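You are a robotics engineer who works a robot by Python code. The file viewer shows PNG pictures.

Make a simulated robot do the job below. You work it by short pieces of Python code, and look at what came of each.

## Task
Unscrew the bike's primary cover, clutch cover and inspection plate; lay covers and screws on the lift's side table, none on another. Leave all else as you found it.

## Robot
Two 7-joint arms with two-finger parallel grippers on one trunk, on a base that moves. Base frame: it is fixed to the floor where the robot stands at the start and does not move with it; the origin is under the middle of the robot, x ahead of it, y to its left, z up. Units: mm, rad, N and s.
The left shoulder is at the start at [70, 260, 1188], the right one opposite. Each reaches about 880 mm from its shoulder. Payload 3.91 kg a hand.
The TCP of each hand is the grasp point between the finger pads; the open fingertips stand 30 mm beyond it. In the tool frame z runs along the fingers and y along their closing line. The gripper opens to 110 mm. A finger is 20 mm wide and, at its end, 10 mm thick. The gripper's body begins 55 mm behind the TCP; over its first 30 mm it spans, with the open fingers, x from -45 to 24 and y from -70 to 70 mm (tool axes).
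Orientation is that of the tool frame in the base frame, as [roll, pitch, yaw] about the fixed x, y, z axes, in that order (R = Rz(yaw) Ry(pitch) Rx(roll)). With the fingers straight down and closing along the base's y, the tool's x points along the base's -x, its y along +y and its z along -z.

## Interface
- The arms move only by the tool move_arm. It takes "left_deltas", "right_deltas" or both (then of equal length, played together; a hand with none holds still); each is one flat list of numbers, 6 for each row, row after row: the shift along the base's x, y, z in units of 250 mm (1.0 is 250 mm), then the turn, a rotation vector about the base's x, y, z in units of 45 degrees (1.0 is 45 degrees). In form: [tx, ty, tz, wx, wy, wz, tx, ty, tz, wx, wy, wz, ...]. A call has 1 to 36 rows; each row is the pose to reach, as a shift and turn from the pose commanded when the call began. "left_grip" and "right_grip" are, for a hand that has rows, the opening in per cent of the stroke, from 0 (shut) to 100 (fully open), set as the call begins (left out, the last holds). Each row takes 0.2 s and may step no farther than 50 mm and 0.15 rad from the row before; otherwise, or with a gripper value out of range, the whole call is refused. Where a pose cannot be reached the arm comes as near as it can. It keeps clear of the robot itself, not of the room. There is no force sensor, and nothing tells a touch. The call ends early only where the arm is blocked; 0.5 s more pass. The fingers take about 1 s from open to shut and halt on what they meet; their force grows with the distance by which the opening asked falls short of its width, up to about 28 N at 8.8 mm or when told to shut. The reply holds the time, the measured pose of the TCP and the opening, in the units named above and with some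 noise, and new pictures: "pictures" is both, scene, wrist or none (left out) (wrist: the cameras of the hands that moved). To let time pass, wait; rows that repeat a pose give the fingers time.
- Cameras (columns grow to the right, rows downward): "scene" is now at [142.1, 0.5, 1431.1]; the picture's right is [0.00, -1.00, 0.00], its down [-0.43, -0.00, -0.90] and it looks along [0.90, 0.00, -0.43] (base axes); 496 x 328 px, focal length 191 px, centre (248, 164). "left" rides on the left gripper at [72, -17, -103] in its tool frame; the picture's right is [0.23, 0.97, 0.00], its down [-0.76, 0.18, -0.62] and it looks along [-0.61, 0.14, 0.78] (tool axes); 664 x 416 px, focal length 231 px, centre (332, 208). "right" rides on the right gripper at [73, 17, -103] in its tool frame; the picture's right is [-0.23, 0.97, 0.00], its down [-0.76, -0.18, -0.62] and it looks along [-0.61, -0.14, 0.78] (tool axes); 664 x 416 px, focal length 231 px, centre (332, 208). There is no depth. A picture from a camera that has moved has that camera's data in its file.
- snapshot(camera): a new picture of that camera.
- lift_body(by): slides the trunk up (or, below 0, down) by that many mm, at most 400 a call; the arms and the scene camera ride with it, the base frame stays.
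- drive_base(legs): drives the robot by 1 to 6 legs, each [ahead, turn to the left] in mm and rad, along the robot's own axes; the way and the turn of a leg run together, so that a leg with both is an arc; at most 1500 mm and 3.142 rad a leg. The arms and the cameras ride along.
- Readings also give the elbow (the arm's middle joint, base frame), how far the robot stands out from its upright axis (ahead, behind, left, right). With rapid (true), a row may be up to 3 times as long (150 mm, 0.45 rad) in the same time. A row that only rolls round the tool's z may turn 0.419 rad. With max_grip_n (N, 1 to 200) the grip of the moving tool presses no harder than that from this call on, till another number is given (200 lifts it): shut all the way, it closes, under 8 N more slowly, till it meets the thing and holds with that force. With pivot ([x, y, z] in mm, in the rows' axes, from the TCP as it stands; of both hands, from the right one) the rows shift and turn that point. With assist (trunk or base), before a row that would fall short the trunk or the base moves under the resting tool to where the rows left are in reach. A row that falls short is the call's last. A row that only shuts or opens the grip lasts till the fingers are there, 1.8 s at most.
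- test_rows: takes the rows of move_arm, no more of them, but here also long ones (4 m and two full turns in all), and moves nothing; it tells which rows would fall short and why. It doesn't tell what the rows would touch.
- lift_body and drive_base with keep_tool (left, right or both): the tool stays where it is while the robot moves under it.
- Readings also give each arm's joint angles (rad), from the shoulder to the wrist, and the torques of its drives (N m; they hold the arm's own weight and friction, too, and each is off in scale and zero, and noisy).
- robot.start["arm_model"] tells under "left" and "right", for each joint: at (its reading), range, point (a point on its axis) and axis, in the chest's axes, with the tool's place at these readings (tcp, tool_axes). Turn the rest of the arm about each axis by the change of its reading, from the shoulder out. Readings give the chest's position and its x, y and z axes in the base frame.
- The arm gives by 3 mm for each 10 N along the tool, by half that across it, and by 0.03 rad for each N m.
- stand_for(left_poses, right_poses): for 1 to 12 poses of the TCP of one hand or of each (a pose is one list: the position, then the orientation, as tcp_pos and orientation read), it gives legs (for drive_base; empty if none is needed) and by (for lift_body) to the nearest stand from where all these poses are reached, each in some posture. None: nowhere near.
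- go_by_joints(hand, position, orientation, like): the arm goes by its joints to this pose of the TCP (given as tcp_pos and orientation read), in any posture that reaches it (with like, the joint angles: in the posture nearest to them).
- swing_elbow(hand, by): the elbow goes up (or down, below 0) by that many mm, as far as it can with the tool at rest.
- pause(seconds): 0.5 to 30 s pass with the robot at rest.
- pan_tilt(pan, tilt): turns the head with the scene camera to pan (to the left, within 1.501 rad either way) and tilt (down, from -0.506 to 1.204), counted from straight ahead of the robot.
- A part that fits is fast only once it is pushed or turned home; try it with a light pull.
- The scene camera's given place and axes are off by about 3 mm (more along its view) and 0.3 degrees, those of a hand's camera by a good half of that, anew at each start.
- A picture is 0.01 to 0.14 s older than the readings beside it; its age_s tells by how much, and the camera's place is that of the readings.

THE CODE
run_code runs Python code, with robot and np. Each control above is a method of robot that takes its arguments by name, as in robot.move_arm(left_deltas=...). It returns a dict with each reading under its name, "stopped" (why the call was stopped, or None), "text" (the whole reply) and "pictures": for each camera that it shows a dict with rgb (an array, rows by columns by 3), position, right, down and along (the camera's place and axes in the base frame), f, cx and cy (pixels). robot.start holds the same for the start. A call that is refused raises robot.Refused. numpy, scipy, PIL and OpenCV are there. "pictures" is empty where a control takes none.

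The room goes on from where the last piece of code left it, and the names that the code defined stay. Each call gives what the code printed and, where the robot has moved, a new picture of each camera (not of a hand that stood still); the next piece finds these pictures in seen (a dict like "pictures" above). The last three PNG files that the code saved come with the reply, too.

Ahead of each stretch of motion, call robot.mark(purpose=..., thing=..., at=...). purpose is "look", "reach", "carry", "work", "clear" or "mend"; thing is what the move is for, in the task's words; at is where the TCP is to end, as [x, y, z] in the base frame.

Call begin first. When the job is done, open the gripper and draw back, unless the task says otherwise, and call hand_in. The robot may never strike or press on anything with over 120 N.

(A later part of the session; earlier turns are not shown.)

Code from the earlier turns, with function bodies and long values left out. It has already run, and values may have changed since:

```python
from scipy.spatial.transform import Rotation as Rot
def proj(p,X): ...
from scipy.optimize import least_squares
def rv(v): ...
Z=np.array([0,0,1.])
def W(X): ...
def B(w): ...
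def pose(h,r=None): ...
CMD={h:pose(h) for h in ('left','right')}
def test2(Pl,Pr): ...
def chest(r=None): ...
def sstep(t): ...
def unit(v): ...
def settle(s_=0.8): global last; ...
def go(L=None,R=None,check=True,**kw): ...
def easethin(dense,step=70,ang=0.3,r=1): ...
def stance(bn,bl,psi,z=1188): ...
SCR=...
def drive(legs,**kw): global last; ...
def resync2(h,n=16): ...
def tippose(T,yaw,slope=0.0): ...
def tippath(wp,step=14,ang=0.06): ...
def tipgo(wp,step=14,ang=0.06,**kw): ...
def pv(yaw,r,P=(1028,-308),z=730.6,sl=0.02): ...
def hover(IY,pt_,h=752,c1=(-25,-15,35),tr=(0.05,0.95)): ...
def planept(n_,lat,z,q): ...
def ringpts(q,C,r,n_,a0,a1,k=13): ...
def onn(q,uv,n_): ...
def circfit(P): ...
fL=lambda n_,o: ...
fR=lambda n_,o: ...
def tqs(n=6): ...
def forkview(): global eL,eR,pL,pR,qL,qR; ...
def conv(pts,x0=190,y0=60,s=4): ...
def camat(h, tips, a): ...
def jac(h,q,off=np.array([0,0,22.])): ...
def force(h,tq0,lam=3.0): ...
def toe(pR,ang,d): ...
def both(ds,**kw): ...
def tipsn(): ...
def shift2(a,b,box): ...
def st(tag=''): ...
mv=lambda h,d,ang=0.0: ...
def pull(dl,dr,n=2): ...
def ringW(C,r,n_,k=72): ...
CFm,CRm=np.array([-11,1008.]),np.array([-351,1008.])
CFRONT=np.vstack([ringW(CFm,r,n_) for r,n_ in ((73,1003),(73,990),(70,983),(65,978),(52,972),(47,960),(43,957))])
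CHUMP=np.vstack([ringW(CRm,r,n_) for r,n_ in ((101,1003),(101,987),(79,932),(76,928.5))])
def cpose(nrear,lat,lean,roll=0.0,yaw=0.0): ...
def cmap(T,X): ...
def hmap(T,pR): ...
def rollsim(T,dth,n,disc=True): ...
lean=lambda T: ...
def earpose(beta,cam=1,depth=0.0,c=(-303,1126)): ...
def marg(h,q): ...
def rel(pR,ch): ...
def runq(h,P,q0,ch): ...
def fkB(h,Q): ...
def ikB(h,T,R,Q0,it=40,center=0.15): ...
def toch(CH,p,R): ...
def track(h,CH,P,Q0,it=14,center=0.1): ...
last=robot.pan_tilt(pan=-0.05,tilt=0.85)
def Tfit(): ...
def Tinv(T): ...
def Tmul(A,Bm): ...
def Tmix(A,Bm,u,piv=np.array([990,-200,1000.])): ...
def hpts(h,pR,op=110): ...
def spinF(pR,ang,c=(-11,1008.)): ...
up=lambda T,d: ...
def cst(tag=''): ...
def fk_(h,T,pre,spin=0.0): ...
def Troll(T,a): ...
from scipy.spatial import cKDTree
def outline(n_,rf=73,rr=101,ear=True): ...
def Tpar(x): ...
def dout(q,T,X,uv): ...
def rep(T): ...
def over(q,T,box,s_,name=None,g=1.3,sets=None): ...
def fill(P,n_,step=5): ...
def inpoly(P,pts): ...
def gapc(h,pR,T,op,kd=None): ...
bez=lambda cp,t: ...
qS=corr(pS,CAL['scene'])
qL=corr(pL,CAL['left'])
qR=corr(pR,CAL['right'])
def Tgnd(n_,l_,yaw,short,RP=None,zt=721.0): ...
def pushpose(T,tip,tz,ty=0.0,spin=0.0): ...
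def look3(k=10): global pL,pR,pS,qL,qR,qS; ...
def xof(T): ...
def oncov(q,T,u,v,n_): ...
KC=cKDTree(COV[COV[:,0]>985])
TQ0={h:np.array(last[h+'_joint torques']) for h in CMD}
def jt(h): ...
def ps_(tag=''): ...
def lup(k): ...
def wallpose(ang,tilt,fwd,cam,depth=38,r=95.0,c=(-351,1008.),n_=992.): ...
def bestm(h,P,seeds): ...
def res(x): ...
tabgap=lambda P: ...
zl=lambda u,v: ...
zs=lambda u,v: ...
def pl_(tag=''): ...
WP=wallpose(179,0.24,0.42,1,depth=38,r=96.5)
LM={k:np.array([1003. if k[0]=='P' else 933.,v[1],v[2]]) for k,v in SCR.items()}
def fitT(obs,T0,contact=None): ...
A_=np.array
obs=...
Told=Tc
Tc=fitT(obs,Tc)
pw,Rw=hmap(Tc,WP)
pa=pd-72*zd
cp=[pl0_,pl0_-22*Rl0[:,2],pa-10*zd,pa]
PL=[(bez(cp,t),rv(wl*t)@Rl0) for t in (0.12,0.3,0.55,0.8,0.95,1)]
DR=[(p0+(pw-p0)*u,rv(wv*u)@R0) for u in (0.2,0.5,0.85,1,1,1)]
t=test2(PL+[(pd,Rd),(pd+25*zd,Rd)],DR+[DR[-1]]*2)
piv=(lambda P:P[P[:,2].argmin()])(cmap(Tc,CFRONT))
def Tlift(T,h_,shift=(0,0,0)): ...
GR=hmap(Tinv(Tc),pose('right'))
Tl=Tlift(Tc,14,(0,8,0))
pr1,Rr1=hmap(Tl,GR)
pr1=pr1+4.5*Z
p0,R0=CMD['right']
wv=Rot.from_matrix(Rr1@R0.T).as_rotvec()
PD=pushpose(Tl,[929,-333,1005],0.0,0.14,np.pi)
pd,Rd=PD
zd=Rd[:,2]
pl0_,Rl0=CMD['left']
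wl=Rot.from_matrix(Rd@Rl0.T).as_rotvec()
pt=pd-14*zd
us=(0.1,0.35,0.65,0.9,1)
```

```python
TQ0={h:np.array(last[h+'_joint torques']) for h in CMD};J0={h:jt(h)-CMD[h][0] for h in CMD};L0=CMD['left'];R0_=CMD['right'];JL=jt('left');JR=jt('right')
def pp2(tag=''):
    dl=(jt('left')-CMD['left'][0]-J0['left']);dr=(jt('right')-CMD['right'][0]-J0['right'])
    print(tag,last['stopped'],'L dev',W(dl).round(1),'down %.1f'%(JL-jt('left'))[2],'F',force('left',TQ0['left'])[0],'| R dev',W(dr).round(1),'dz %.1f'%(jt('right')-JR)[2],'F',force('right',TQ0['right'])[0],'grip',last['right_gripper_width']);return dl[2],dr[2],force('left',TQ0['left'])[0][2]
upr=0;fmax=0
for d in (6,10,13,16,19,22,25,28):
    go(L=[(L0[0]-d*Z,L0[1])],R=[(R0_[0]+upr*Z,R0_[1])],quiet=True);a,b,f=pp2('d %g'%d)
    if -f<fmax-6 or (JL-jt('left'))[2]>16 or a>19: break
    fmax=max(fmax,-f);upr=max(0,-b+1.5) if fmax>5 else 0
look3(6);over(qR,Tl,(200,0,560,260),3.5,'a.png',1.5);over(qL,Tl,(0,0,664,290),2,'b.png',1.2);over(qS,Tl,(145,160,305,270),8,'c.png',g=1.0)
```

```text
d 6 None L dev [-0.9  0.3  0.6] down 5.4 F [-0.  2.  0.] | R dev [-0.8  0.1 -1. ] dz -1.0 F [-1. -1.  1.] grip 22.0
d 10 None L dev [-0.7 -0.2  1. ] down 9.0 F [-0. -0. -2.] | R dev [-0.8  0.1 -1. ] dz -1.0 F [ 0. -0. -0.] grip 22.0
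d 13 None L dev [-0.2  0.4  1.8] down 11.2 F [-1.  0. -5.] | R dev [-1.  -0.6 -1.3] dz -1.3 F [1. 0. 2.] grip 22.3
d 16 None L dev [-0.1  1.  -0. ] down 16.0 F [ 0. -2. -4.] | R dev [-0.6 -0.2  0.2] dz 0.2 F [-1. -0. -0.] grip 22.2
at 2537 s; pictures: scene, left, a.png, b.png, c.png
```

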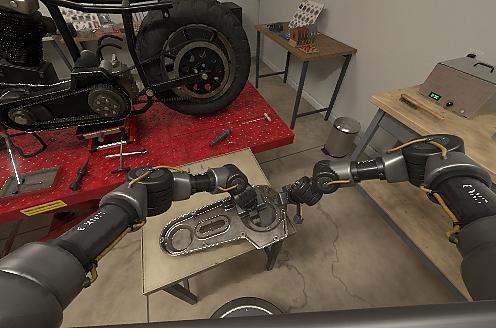

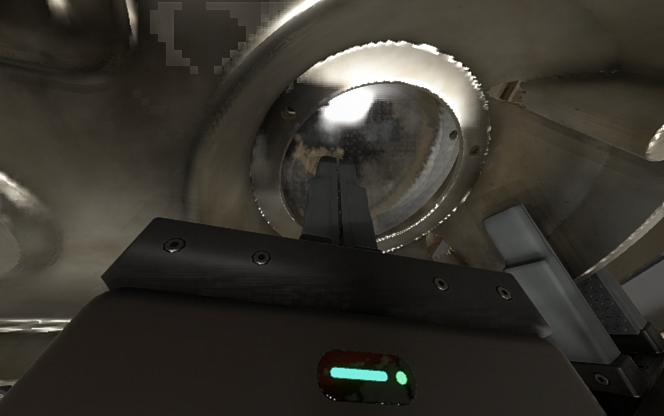

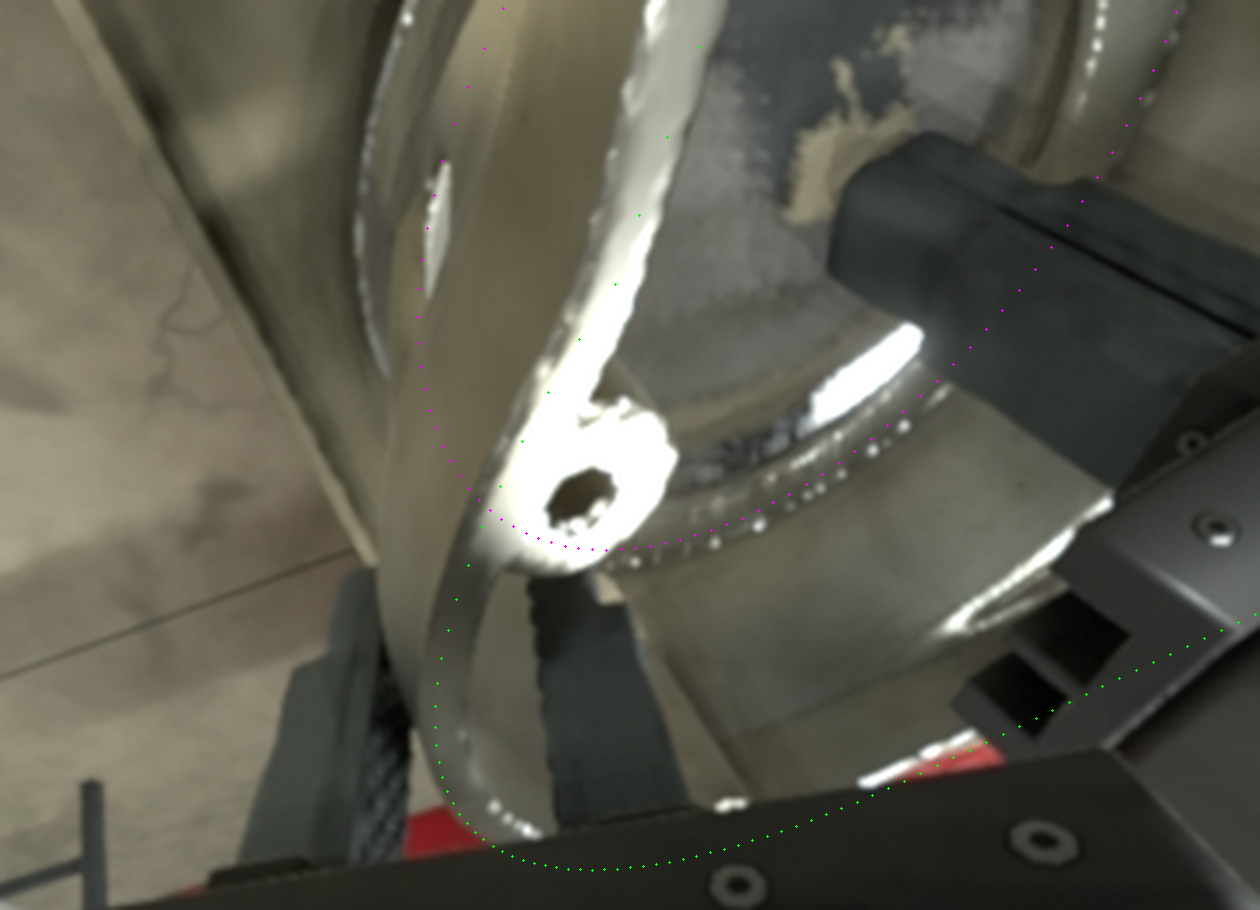

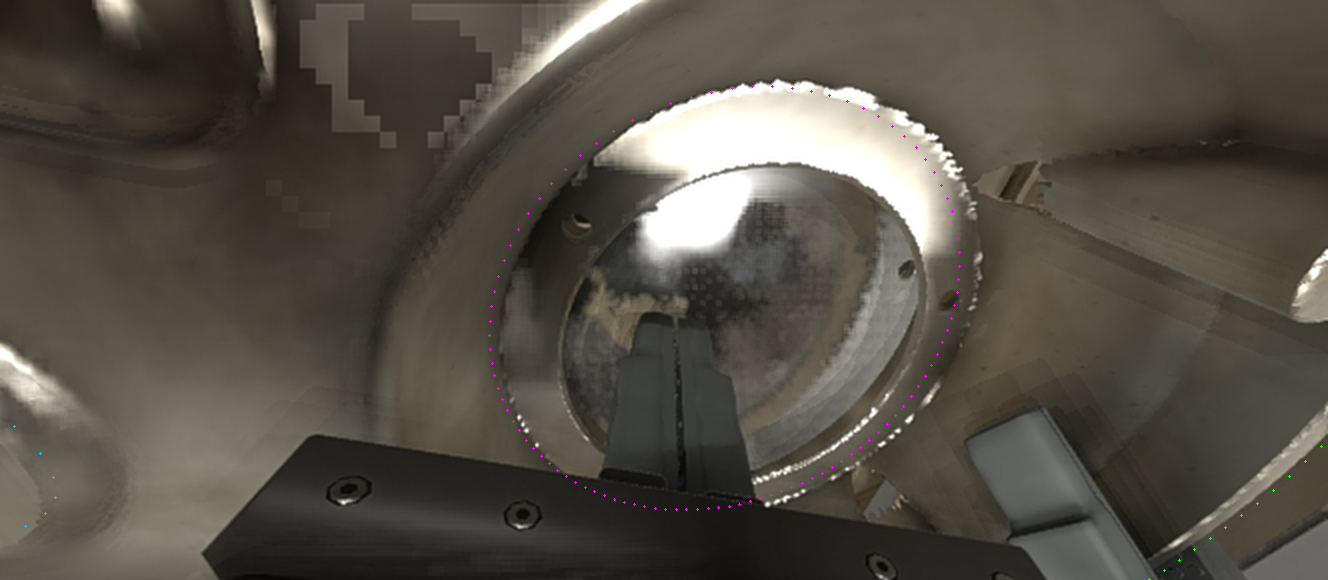

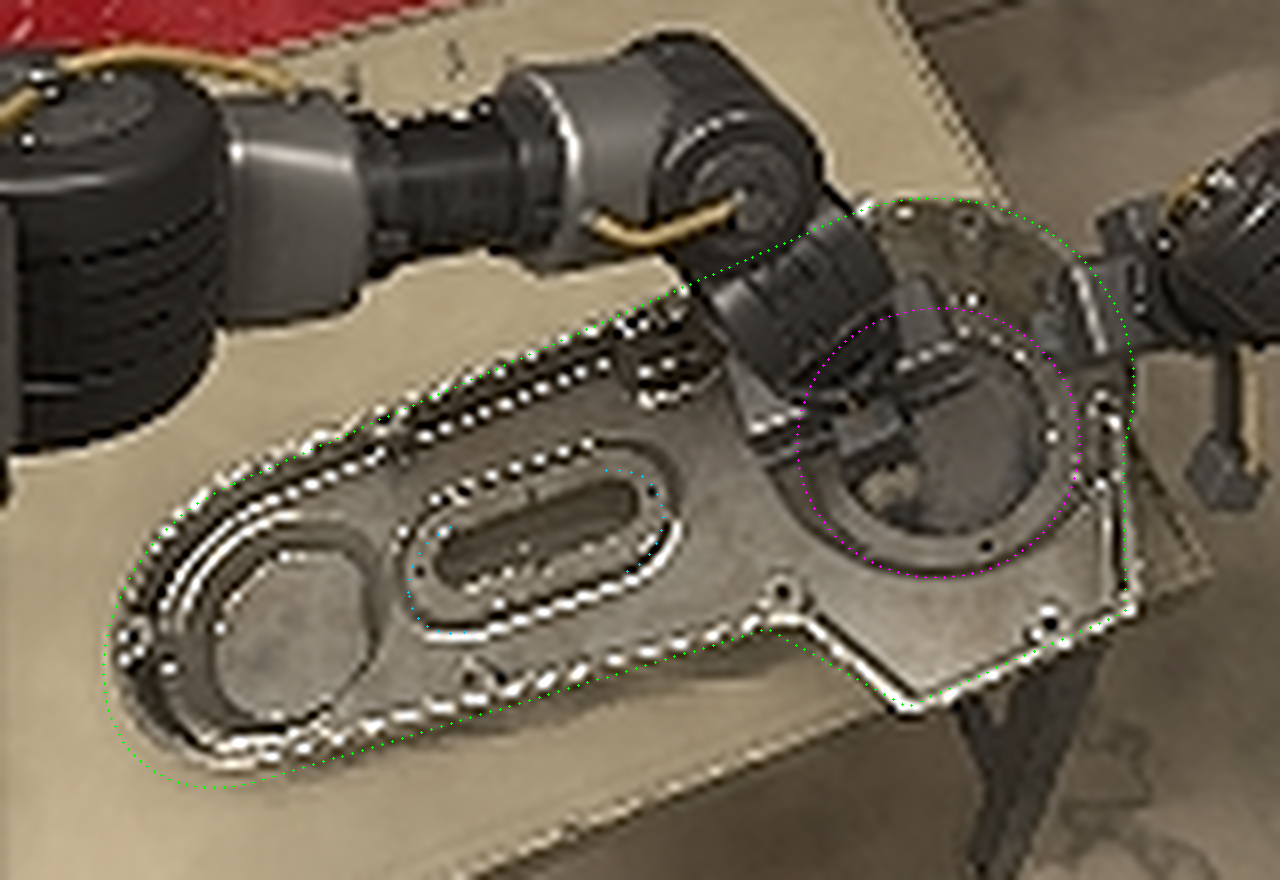

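```python
obs=[(qL,k,A_(uv)/2,0.5) for k,uv in (('C1',(577,226)),('C2',(949,300)))]+[(qR,'P7',A_((583,503))/3.5+[200,0],0.3)]+[(qS,k,A_(uv)/8+[145,160],1) for k,uv in (('P3',(132,645)),('P5',(783,592)),('P6',(1048,625)),('C3',(987,546)),('If',(421,571)),('Ir',(651,491)),('P4',(472,679)),('P8',(972,220)))]
Tc=fitT(obs,Tl,lambda T:[(cmap(T,CFRONT)[:,2].min()-722)*0.5]);rep(Tc)
CH2=np.vstack([CHUMP[:216],ringW(CRm,76,930.5)])
Tfin=Tgnd(590,-868,0.44,0.0,RP=CH2,zt=721.5);rep(Tfin)
resync2('left');GR=hmap(Tinv(Tc),pose('right'));WL=wallpose(30,0.04,0.12,-1,depth=15,r=70,c=CFm,n_=1003)
G=[(-123+d*np.cos(-0.317+a/2),-642+d*np.sin(-0.317+a/2),-0.317+a,z) for d,a in ((60,0.1),(100,0),(100,0.15),(60,0.3),(100,0.3),(140,0.1)) for z in (1290,1220)];CH=[stance(*g) for g in G];K_=len(G)
Ts=[up(Tmix(Tc,Tfin,u),12*(0<u<1)) for u in (0,0.25,0.5,0.75,1)]
for h,g_ in (('right',GR),('left',WL)):
    Q0,_,_=track(h,CH,[hmap(Ts[0],g_)],np.tile(last[h+'_joint angles'],(K_,1)),it=40);Q,m,el=track(h,CH,[hmap(T,g_) for T in Ts],Q0[0],it=16)
    for i,g in enumerate(G): print(h,np.round(g,2).tolist(),m[:,i].round(2),Q[0,i].round(2),Q[-1,i].round(2))
```

```text
[ 332.478 -869.872  817.962   -0.065    1.598   -0.134] [-0.9  0.7  0.3 -0.2 -0.7  0.1 -0.1 -0.4 -0.5  0.1 -0.7 -0.  -0.5 -0.2  0.7 -0.4  1.  -1.  -0.3  0.4 -0.   0.  -0.4]
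lean 82.2 {'ear': [218.0, -817.0, 796.0], 'disc': [334.0, -881.0, 739.0], 'plate': [343.0, -666.0, 763.0], 'dome': [355.0, -540.0, 727.0]} lows [ 325.6 -805.9  731.4] [ 350.7 -497.5  721.3]
lean 85.1 {'ear': [461.0, -870.0, 783.0], 'disc': [590.0, -868.0, 721.0], 'plate': [495.0, -677.0, 755.0], 'dome': [445.0, -559.0, 725.0]} lows [ 573.2 -832.3  716.1] [ 426.4 -520.4  721.5]
right [-65.13, -657.83, -0.22, 1290.0] [ 0.54  0.71  0.71  0.71 -0.6 ] [ 0.91  0.79 -1.58  1.97 -0.72 -0.8   2.13] [ 1.14 -0.07 -2.57  0.1  -0.03  0.85  2.26]
right [-65.13, -657.83, -0.22, 1220.0] [0.37 0.62 0.65 0.67 0.26] [ 1.23  0.78 -1.78  2.15 -0.89 -0.75  2.49] [ 1.33  0.   -2.31  0.36 -0.47  0.71  1.86]
right [-27.98, -673.17, -0.32, 1290.0] [ 0.51  0.68  0.7   0.65 -0.65] [ 0.92  0.69 -1.62  2.01 -0.76 -0.85  2.16] [ 1.11 -0.19 -2.57  0.06 -0.08  0.86  2.23]
right [-27.98, -673.17, -0.32, 1220.0] [0.33 0.57 0.64 0.66 0.35] [ 1.26  0.65 -1.84  2.19 -0.92 -0.8   2.57] [ 1.34 -0.06 -2.09  0.47 -0.67  0.53  1.67]
right [-25.91, -665.96, -0.17, 1290.0] [0.4  0.6  0.73 0.72 0.53] [ 0.85  0.88 -1.63  2.12 -0.62 -0.91  2.13] [ 1.19  0.18 -1.83  0.57 -0.69  0.32  1.49]
right [-25.91, -665.96, -0.17, 1220.0] [0.21 0.44 0.66 0.67 0.68] [ 1.23  0.85 -1.89  2.3  -0.86 -0.88  2.58] [ 1.32  0.32 -1.79  0.88 -0.78  0.2   1.6 ]
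right [-63.83, -651.97, -0.02, 1290.0] [0.4  0.61 0.77 0.74 0.52] [ 0.8   1.05 -1.61  2.11 -0.51 -0.85  2.1 ] [ 1.18  0.35 -1.81  0.56 -0.68  0.36  1.49]
right [-63.83, -651.97, -0.02, 1220.0] [0.22 0.44 0.68 0.68 0.69] [ 1.16  1.06 -1.81  2.29 -0.77 -0.85  2.46] [ 1.31  0.49 -1.77  0.88 -0.77  0.23  1.58]
right [-24.39, -658.62, -0.02, 1290.0] [0.31 0.49 0.75 0.76 0.75] [ 0.75  1.08 -1.67  2.2  -0.37 -0.94  2.02] [ 1.13  0.52 -1.65  0.93 -0.72  0.11  1.5 ]
right [-24.39, -658.62, -0.02, 1220.0] [0.12 0.32 0.59 0.69 0.7 ] [ 1.15  1.08 -1.9   2.39 -0.71 -0.96  2.47] [ 1.28  0.61 -1.72  1.16 -0.77  0.08  1.66]
right [12.04, -678.94, -0.22, 1290.0] [0.34 0.52 0.72 0.72 0.65] [ 0.84  0.84 -1.68  2.18 -0.61 -0.99  2.13] [ 1.17  0.24 -1.71  0.82 -0.74  0.12  1.49]
right [12.04, -678.94, -0.22, 1220.0] [0.14 0.35 0.63 0.67 0.68] [ 1.29  0.74 -2.02  2.37 -0.86 -0.98  2.7 ] [ 1.31  0.34 -1.76  1.07 -0.79  0.08  1.66]
left [-65.13, -657.83, -0.22, 1290.0] [0.44 0.44 0.46 0.44 0.43] [ 0.95  0.84 -1.81  2.07 -0.89 -0.79  0.09] [ 1.19  0.58 -1.98  1.87 -1.03 -0.62  0.84]
left [-65.13, -657.83, -0.22, 1220.0] [0.23 0.24 0.28 0.34 0.38] [ 1.26  0.81 -2.01  2.28 -1.02 -0.73  0.42] [ 1.42  0.55 -2.1   2.07 -1.09 -0.53  1.07]
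left [-27.98, -673.17, -0.32, 1290.0] [0.31 0.29 0.33 0.37 0.42] [ 0.73  1.01 -1.71  2.21 -0.77 -0.93 -0.  ] [ 1.1   0.73 -1.98  2.05 -1.05 -0.77  0.94]
left [-27.98, -673.17, -0.32, 1220.0] [0.08 0.07 0.11 0.15 0.25] [ 1.12  0.97 -2.    2.43 -1.02 -0.91  0.46] [ 1.38  0.68 -2.16  2.26 -1.12 -0.69  1.23]
left [-25.91, -665.96, -0.17, 1290.0] [0.38 0.37 0.41 0.41 0.41] [ 0.93  0.81 -1.84  2.13 -0.9  -0.86  0.11] [ 1.18  0.53 -2.02  1.95 -1.05 -0.68  0.92]
left [-25.91, -665.96, -0.17, 1220.0] [0.16 0.16 0.21 0.26 0.36] [ 1.25  0.75 -2.07  2.35 -1.04 -0.81  0.5 ] [ 1.42  0.48 -2.15  2.15 -1.1  -0.59  1.17]
left [-63.83, -651.97, -0.02, 1290.0] [0.53 0.47 0.45 0.43 0.43] [ 1.09  0.59 -1.9   1.94 -0.94 -0.68  0.09] [ 1.23  0.33 -1.99  1.69 -1.04 -0.52  0.74]
left [-63.83, -651.97, -0.02, 1220.0] [0.38 0.39 0.41 0.4  0.4 ] [ 1.34  0.56 -2.03  2.14 -1.01 -0.61  0.37] [ 1.44  0.31 -2.09  1.88 -1.07 -0.42  0.95]
left [-24.39, -658.62, -0.02, 1290.0] [0.47 0.45 0.43 0.41 0.41] [ 1.05  0.62 -1.92  2.04 -0.95 -0.78  0.14] [ 1.22  0.34 -2.03  1.82 -1.06 -0.6   0.85]
left [-24.39, -658.62, -0.02, 1220.0] [0.26 0.27 0.32 0.38 0.38] [ 1.32  0.56 -2.08  2.25 -1.04 -0.71  0.47] [ 1.44  0.3  -2.12  2.02 -1.09 -0.5   1.08]
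left [12.04, -678.94, -0.22, 1290.0] [0.28 0.26 0.29 0.33 0.39] [ 0.76  0.92 -1.78  2.23 -0.83 -0.99  0.04] [ 1.13  0.59 -2.06  2.09 -1.08 -0.81  1.03]
left [12.04, -678.94, -0.22, 1220.0] [0.05 0.03 0.07 0.12 0.21] [ 1.18  0.79 -2.14  2.46 -1.06 -0.98  0.6 ] [ 1.39  0.51 -2.22  2.3  -1.14 -0.72  1.34]
at 2537 s; pictures: none, as the robot has not moved
```

```python
p0,R0=CMD['left'];pf,Rf=hmap(Tc,WL);ph=pf-52*Rf[:,2];wv=Rot.from_matrix(Rf@R0.T).as_rotvec();nn=B(Tc[1][:,0])
p1=p0+78*nn;cp=[p1,p1+75*nn,ph+45*nn,ph];D=[(p0+(p1-p0)*t,R0) for t in np.linspace(0,1,12)[:-1]]+[(bez(cp,t),rv(wv*sstep(t))@R0) for t in np.linspace(0,1,60)];PL=easethin(D,40,0.12,3)
print([cmap(Tinv(Tc),W(p+30*R[:,2])).round().tolist() for p,R in PL],[round(cKDTree(hpts('left',a,44)).query(hpts('right',pose('right'),22))[0].min()) for a in PL[:6]])
robot.mark(purpose='reach',thing='primary cover (its front wall)',at=[float(x) for x in pf])
go(L=PL,lg=36)
RB=CMD['right'][0]-pose('right')[0];pR_before=pose('right')
drive([[80,0.3]],keep_tool='both');print(W(pose('right')[0]-pR_before[0]).round(1),RB.round(1),W(chest()[0]).round(1),last['right_gripper_width'])
last=robot.pan_tilt(pan=-0.1,tilt=1.0)
look3(8);over(qL,Tc,(100,0,600,290),2.6,'b.png',1.2);over(qS,Tc,(120,110,420,290),4.3,'c.png',g=1.0)
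```

```text
[[935.0, -326.0, 1008.0], [955.0, -326.0, 1008.0], [985.0, -326.0, 1008.0], [1023.0, -317.0, 1009.0], [1042.0, -282.0, 1012.0], [1053.0, -244.0, 1016.0], [1060.0, -204.0, 1020.0], [1065.0, -164.0, 1025.0], [1067.0, -124.0, 1029.0], [1068.0, -84.0, 1033.0], [1067.0, -44.0, 1037.0], [1063.0, -4.0, 1042.0], [1056.0, 26.0, 1045.0], [1048.0, 44.0, 1047.0], [1040.0, 49.0, 1048.0]] [27, 24, 29, 47, 82, 120]
t=2541.1 stopped=None
 left W=[ 310.6 -462.6  829.4] err=[-3.4  1.1 -0.1] rot=[ 0.    -0.002  0.003] grip=39.9 q=[ 1.07  0.95 -1.76  2.17 -1.03 -0.7   0.25]
 right W=[ 327.6 -956.5  817. ] err=[ 0.3  0.6 -0.9] rot=[0.02  0.004 0.019] grip=22.0 q=[ 1.3   0.54 -2.05  1.72 -0.53 -0.52  2.26]
None ['robot x, y, heading: [73.6, -651.4, 0.161]', 'chest position: [73.3, -651.7, 1286.9]']
t=2544.4 stopped=None
 left W=[ 309.7 -463.4  829. ] err=[0. 0. 0.] rot=[0. 0. 0.] grip=39.9 q=[ 1.11  0.63 -1.8   2.17 -1.21 -0.73  0.35]
 right W=[ 325.4 -955.7  817. ] err=[0. 0. 0.] rot=[0. 0. 0.] grip=20.7 q=[ 1.15  0.99 -2.16  2.17 -0.21 -0.89  2.13]
[-2.2  0.8  0. ] [-0.2 -0.6  0.9] [ -46.7 -654.1 1286.9] 20.7
at 2546 s; pictures: scene, left, b.png, c.png
```

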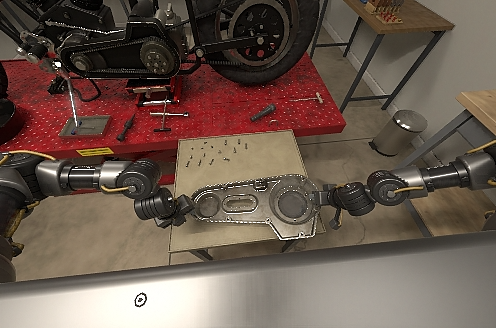

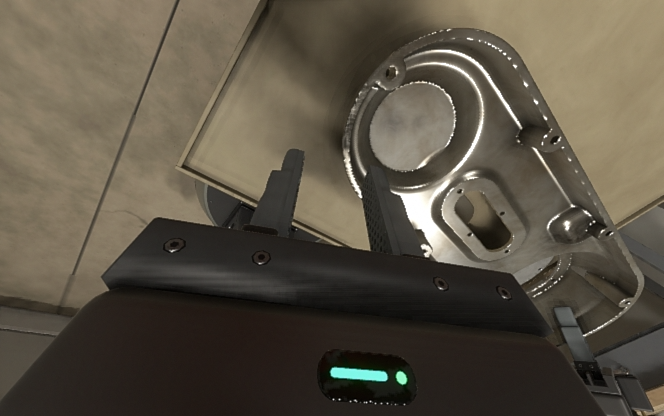

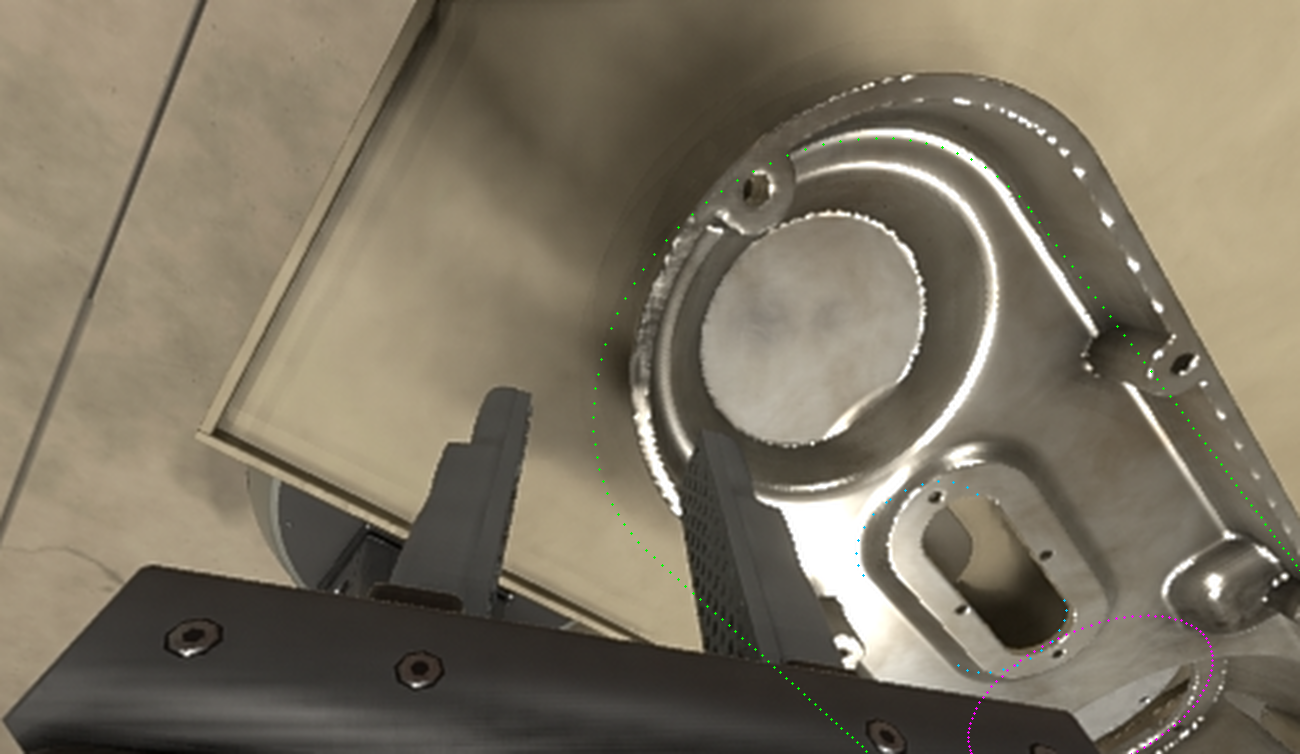

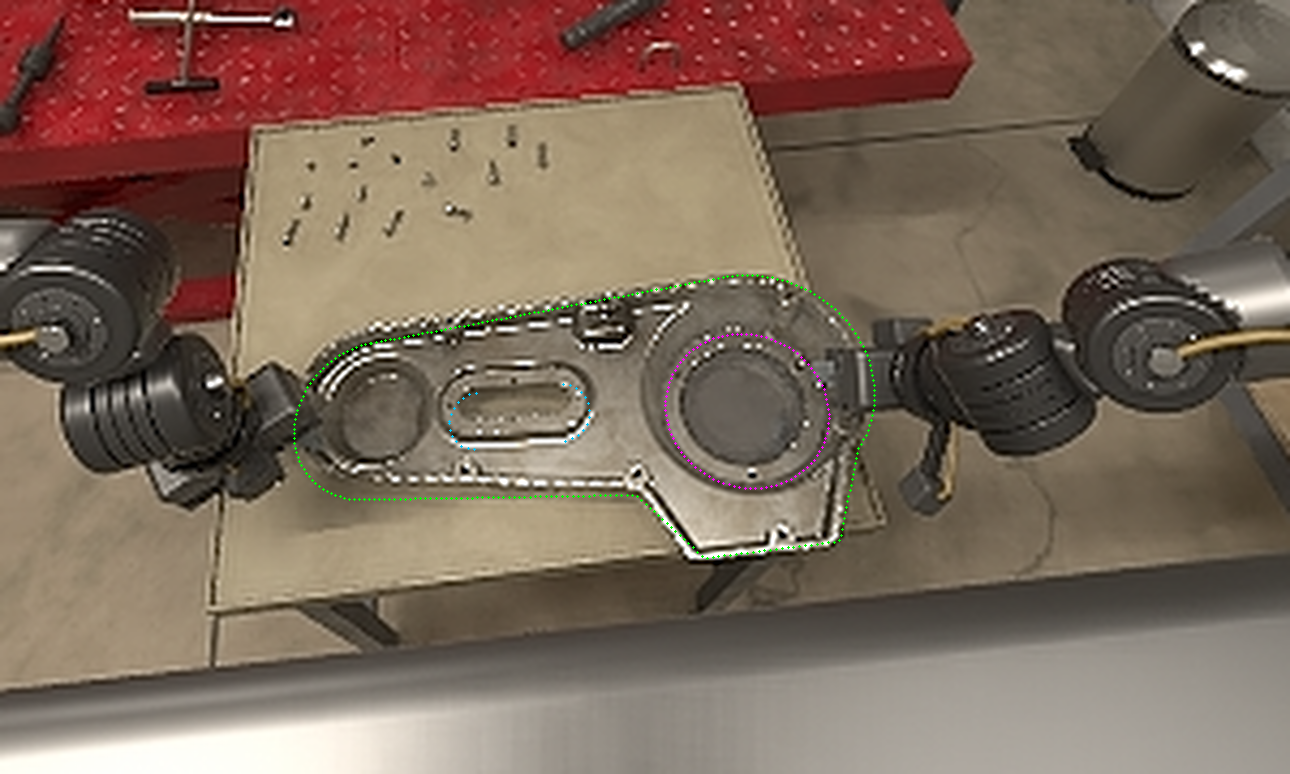

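```python
z2=lambda u,v:A_((100+u/2.6,v/2.6));z3=lambda u,v:A_((120+u/4.3,110+v/4.3))
obs=[(qL,k,z2(*uv),0.7) for k,uv in (('P3',(757,187)),('P2',(1184,363)),('If',(936,496)),('Ib',(1046,555)),('Ir',(1058,653)))]+[(qS,k,z3(*uv),1) for k,uv in (('P5',(637,477)),('P6',(781,536)),('C3',(752,473)),('P4',(467,469)),('P8',(788,294)),('P7',(848,438)))]
Tc=fitT(obs,Tc,lambda T:[(cmap(T,CFRONT)[:,2].min()-722)*0.3]);rep(Tc);print('hump low',cmap(Tc,CH2)[:,2].min().round(1))
GR2=hmap(Tinv(Tc),pose('right'));print(W(GR[0]).round(1),W(GR2[0]).round(1),W(Rot.from_matrix(GR2[1]@GR[1].T).as_rotvec()).round(3))
over(qR,Tc,(200,0,560,260),3.5,'a.png',1.5);over(qL,Tc,(100,0,600,290),2.6,'b.png',1.2)
```

```text
[ 334.191 -868.739  811.824   -0.114    1.643   -0.115] [-0.3  0.1 -0.8  0.3  1.7  0.1  1.1 -0.   0.7 -0.8 -0.2  0.  -1.2  1.1 -0.5  0.7 -0.1  0.7  1.3  1.7 -0.4 -2.  -0.1]
lean 82.2 {'ear': [223.0, -811.0, 785.0], 'disc': [339.0, -878.0, 733.0], 'plate': [356.0, -664.0, 761.0], 'dome': [375.0, -539.0, 727.0]} lows [ 308.6 -809.6  725.3] [ 358.2 -499.7  721.5]
hump low 729.7
[ 989.5 -438.5 1008.3] [ 998.3 -438.9 1006.6] [0.066 0.025 0.   ]
at 2546 s; pictures: a.png, b.png
```

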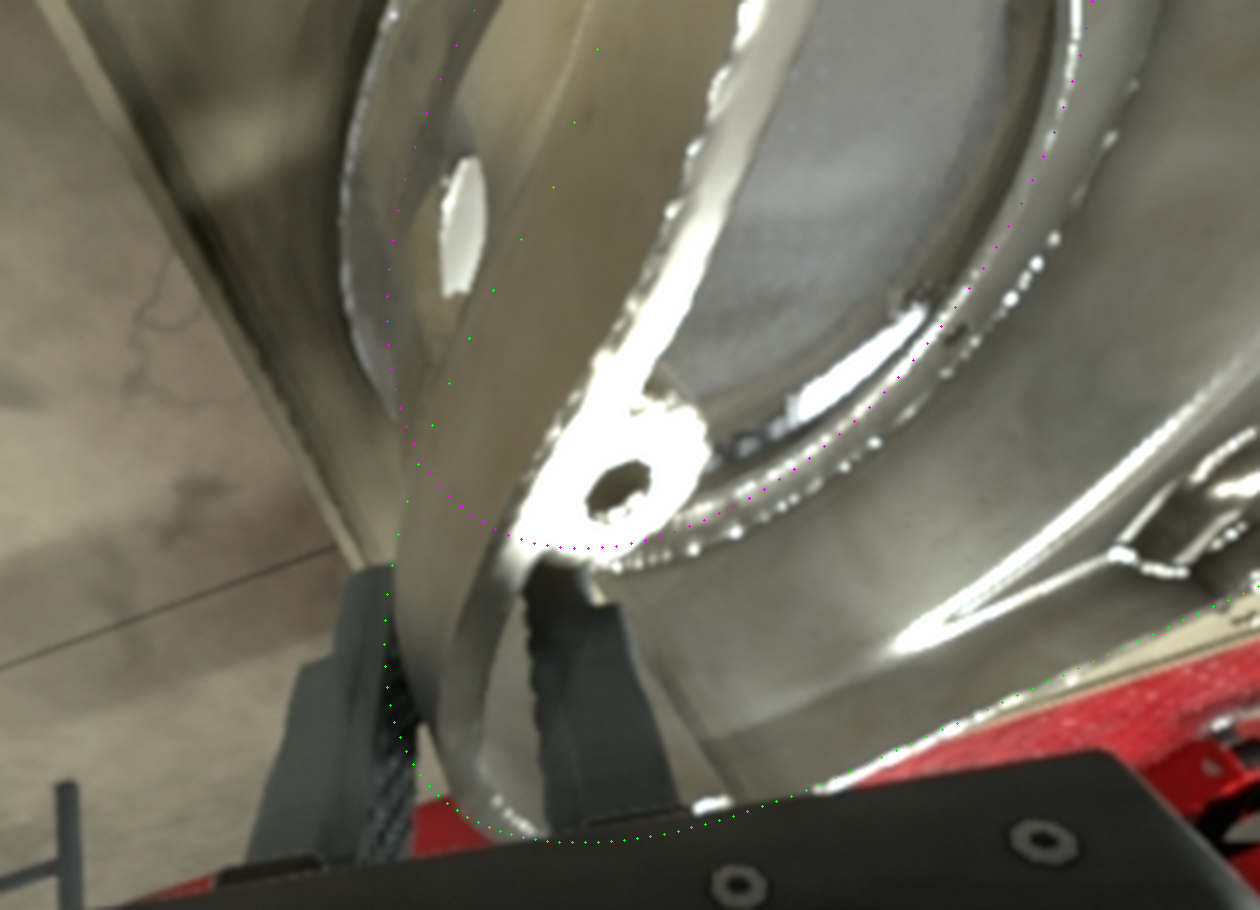

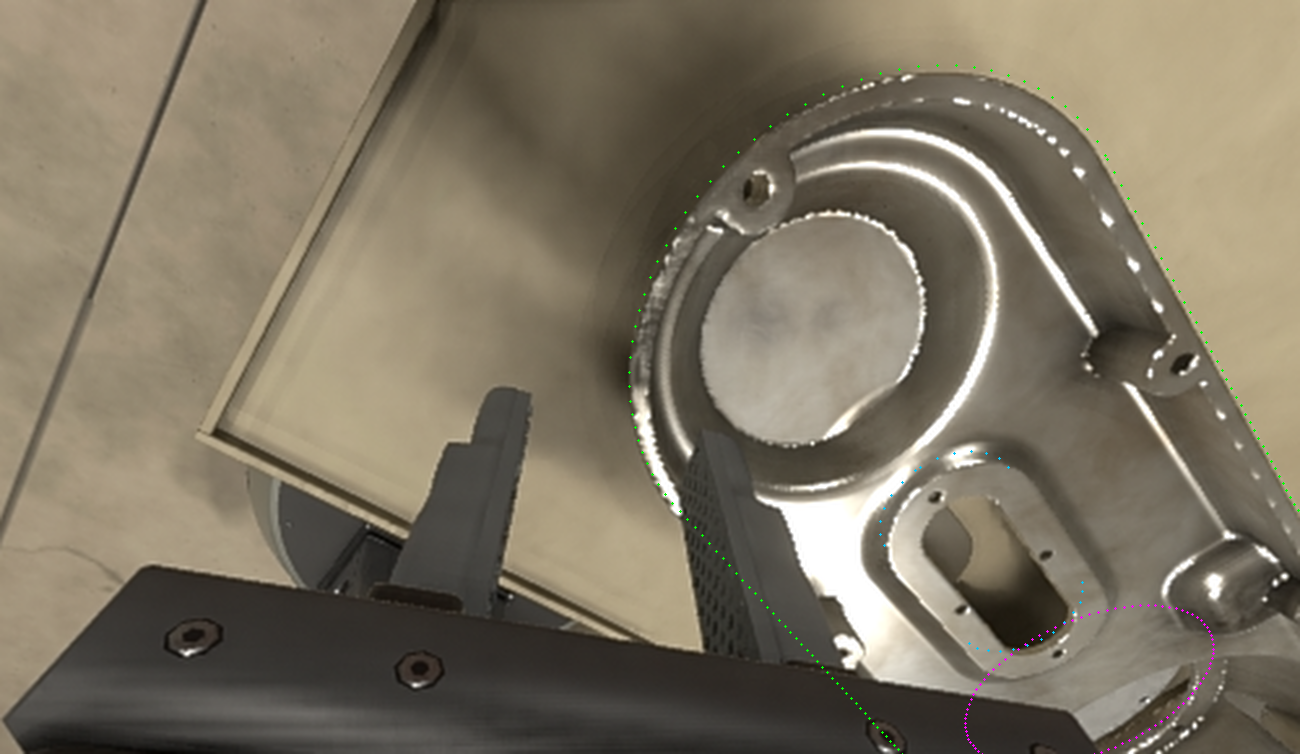

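```python
WP=wallpose(175,0.42,0.42,1,depth=40,r=94);Tr=(Tc[0]+[0,1.5,2],Tc[1]);pw,Rw=hmap(Tr,WP);resync2('right');resync2('left');p0,R0=CMD['right'];wv=Rot.from_matrix(Rw@R0.T).as_rotvec()
WL=wallpose(36,0.03,0.12,-1,depth=14,r=69,c=CFm,n_=1003);pf,Rf=hmap(Tc,WL);pl0_,Rl0=CMD['left'];wl=Rot.from_matrix(Rf@Rl0.T).as_rotvec();print(W(pw-p0).round(1),W(wv).round(2),W(pf-pl0_).round(1),W(wl).round(2))
cp=[pl0_,pf-38*Rf[:,2],pf];ts=(0.15,0.4,0.65,0.85,0.96,1);PL=[(bez(cp,t),rv(wl*min(1,t*1.5))@Rl0) for t in ts];DR=[(p0+(pw-p0)*u,rv(wv*u)@R0) for u in (0,0.1,0.4,0.75,0.95,1)]
print([cmap(Tinv(Tc),W(p+30*R[:,2])).round().tolist() for p,R in PL])
robot.mark(purpose='mend',thing='primary cover: grip its rear wall anew and take its front wall',at=[float(x) for x in pw])
go(L=PL,R=DR,rg=36);settle(0.5);look3(6)
over(qR,Tc,(200,0,560,260),3.5,'a.png',1.5);over(qL,Tc,(160,0,560,260),3.2,'b.png',1.2)
```

```text
[ -4.5  -4.3 -14.1] [ 0.14 -0.06 -0.19] [ 24.2  -7.5 -52.6] [ 0.01 -0.02  0.06]
[[1038.0, 43.0, 1064.0], [1027.0, 44.0, 1057.0], [1013.0, 44.0, 1052.0], [1000.0, 45.0, 1049.0], [992.0, 45.0, 1047.0], [989.0, 45.0, 1047.0]]
t=2547.6 stopped=None
 left W=[ 332.8 -473.   776.2] err=[-3.1 -0.6 -3.1] rot=[-0.002 -0.002 -0.004] grip=39.9 q=[ 1.    0.6  -1.78  1.96 -1.05 -0.78  0.16]
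 right W=[ 321.3 -959.3  803.1] err=[-0.1 -1.  -1.6] rot=[-0.009  0.008 -0.026] grip=39.4 q=[ 0.96  1.04 -2.12  2.13  0.18 -0.87  1.99]
at 2548 s; pictures: scene, right, left, a.png, b.png
```

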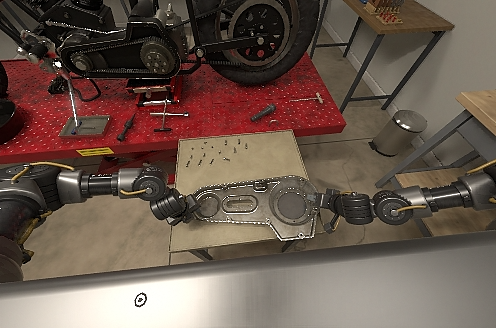

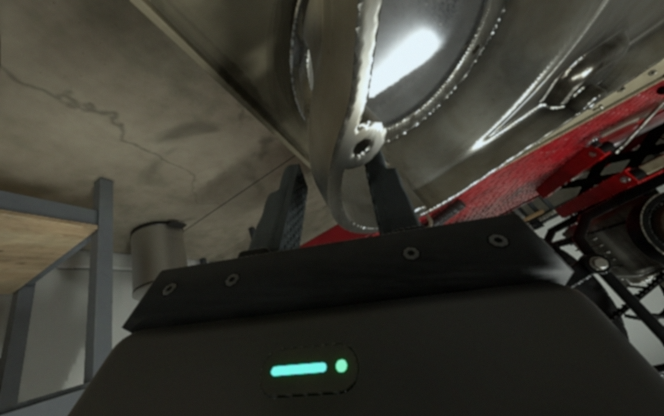

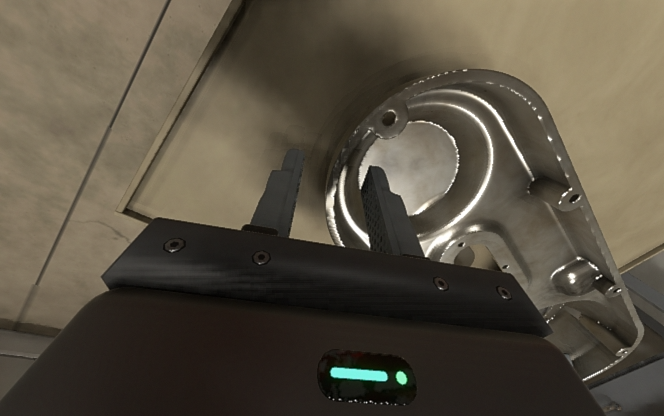

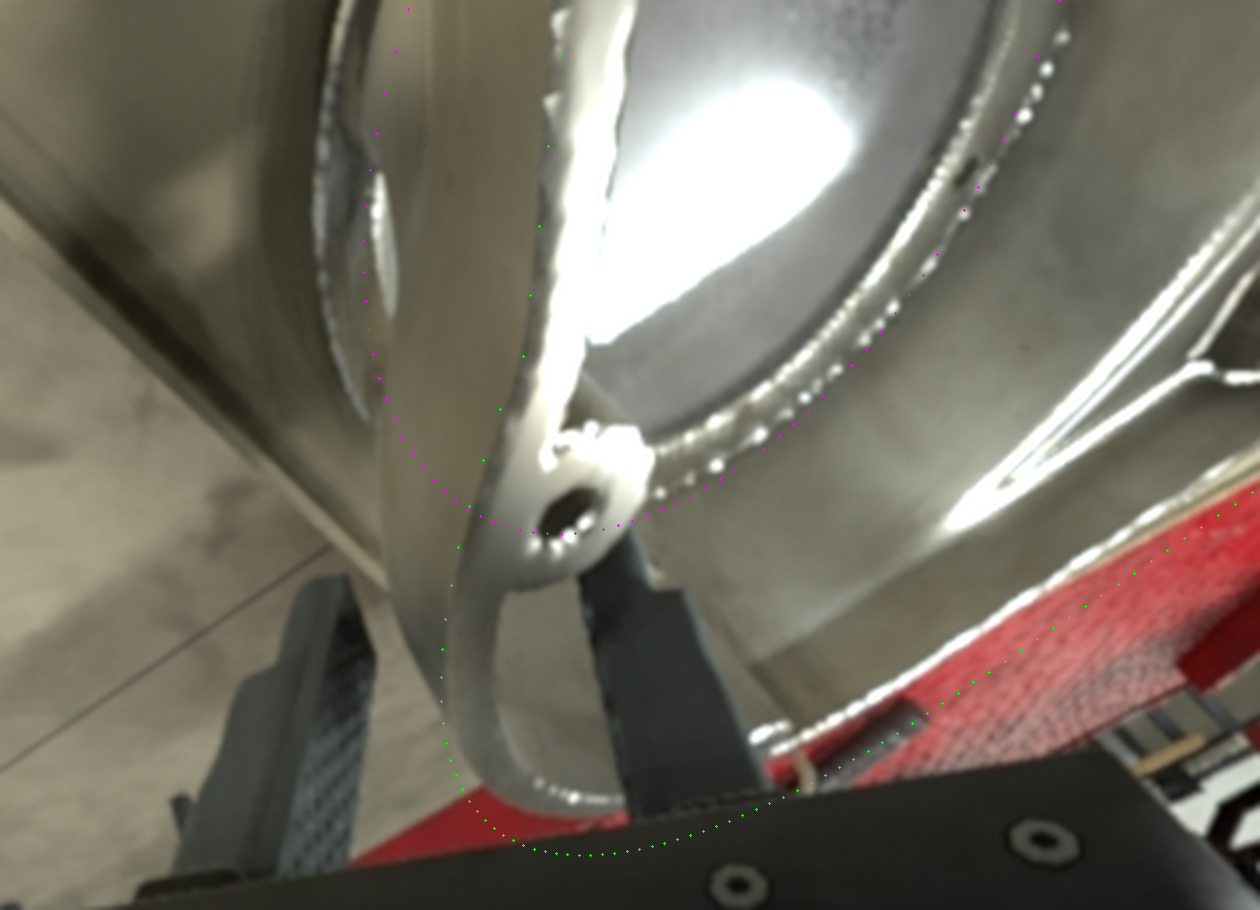

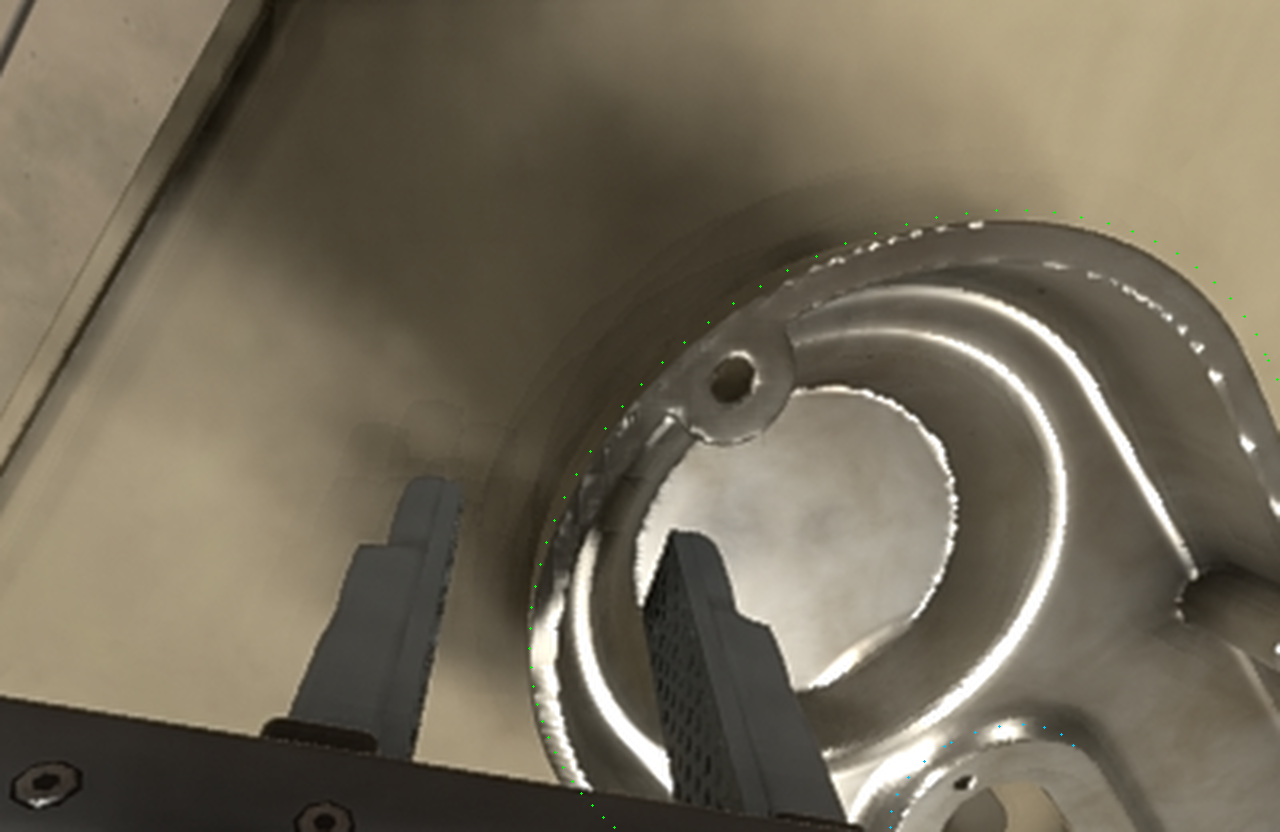

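```python
robot.mark(purpose='reach',thing='primary cover',at=[float(x) for x in pw+4*Rw[:,2]])
go(L=[(pf,Rf)]*3,R=[(pw+4*Rw[:,2],Rw)]*3,lg=0,rg=0,max_grip_n=200);settle(0.5);look3(6);print(last['left_gripper_width'],last['right_gripper_width'])
TQ0={h:np.array(last[h+'_joint torques']) for h in CMD}
over(qR,Tc,(200,0,560,260),3.5,'a.png',1.5);over(qL,Tc,(160,0,560,260),3.2,'b.png',1.2);over(qS,Tc,(150,120,370,260),6,'c.png',g=1.0)
```

```text
t=2549.1 stopped=None
 left W=[ 333.1 -472.8  776.1] err=[-2.7 -0.4 -3.2] rot=[0.008 0.003 0.001] grip=9.8 q=[ 1.01  0.59 -1.78  1.96 -1.07 -0.77  0.18]
 right W=[ 322.2 -955.1  802. ] err=[-1.2  2.5  0.6] rot=[-0.001  0.004 -0.006] grip=22.3 q=[ 0.96  1.04 -2.12  2.12  0.19 -0.84  1.97]
9.8 22.3
at 2550 s; pictures: scene, right, left, a.png, b.png, c.png
```

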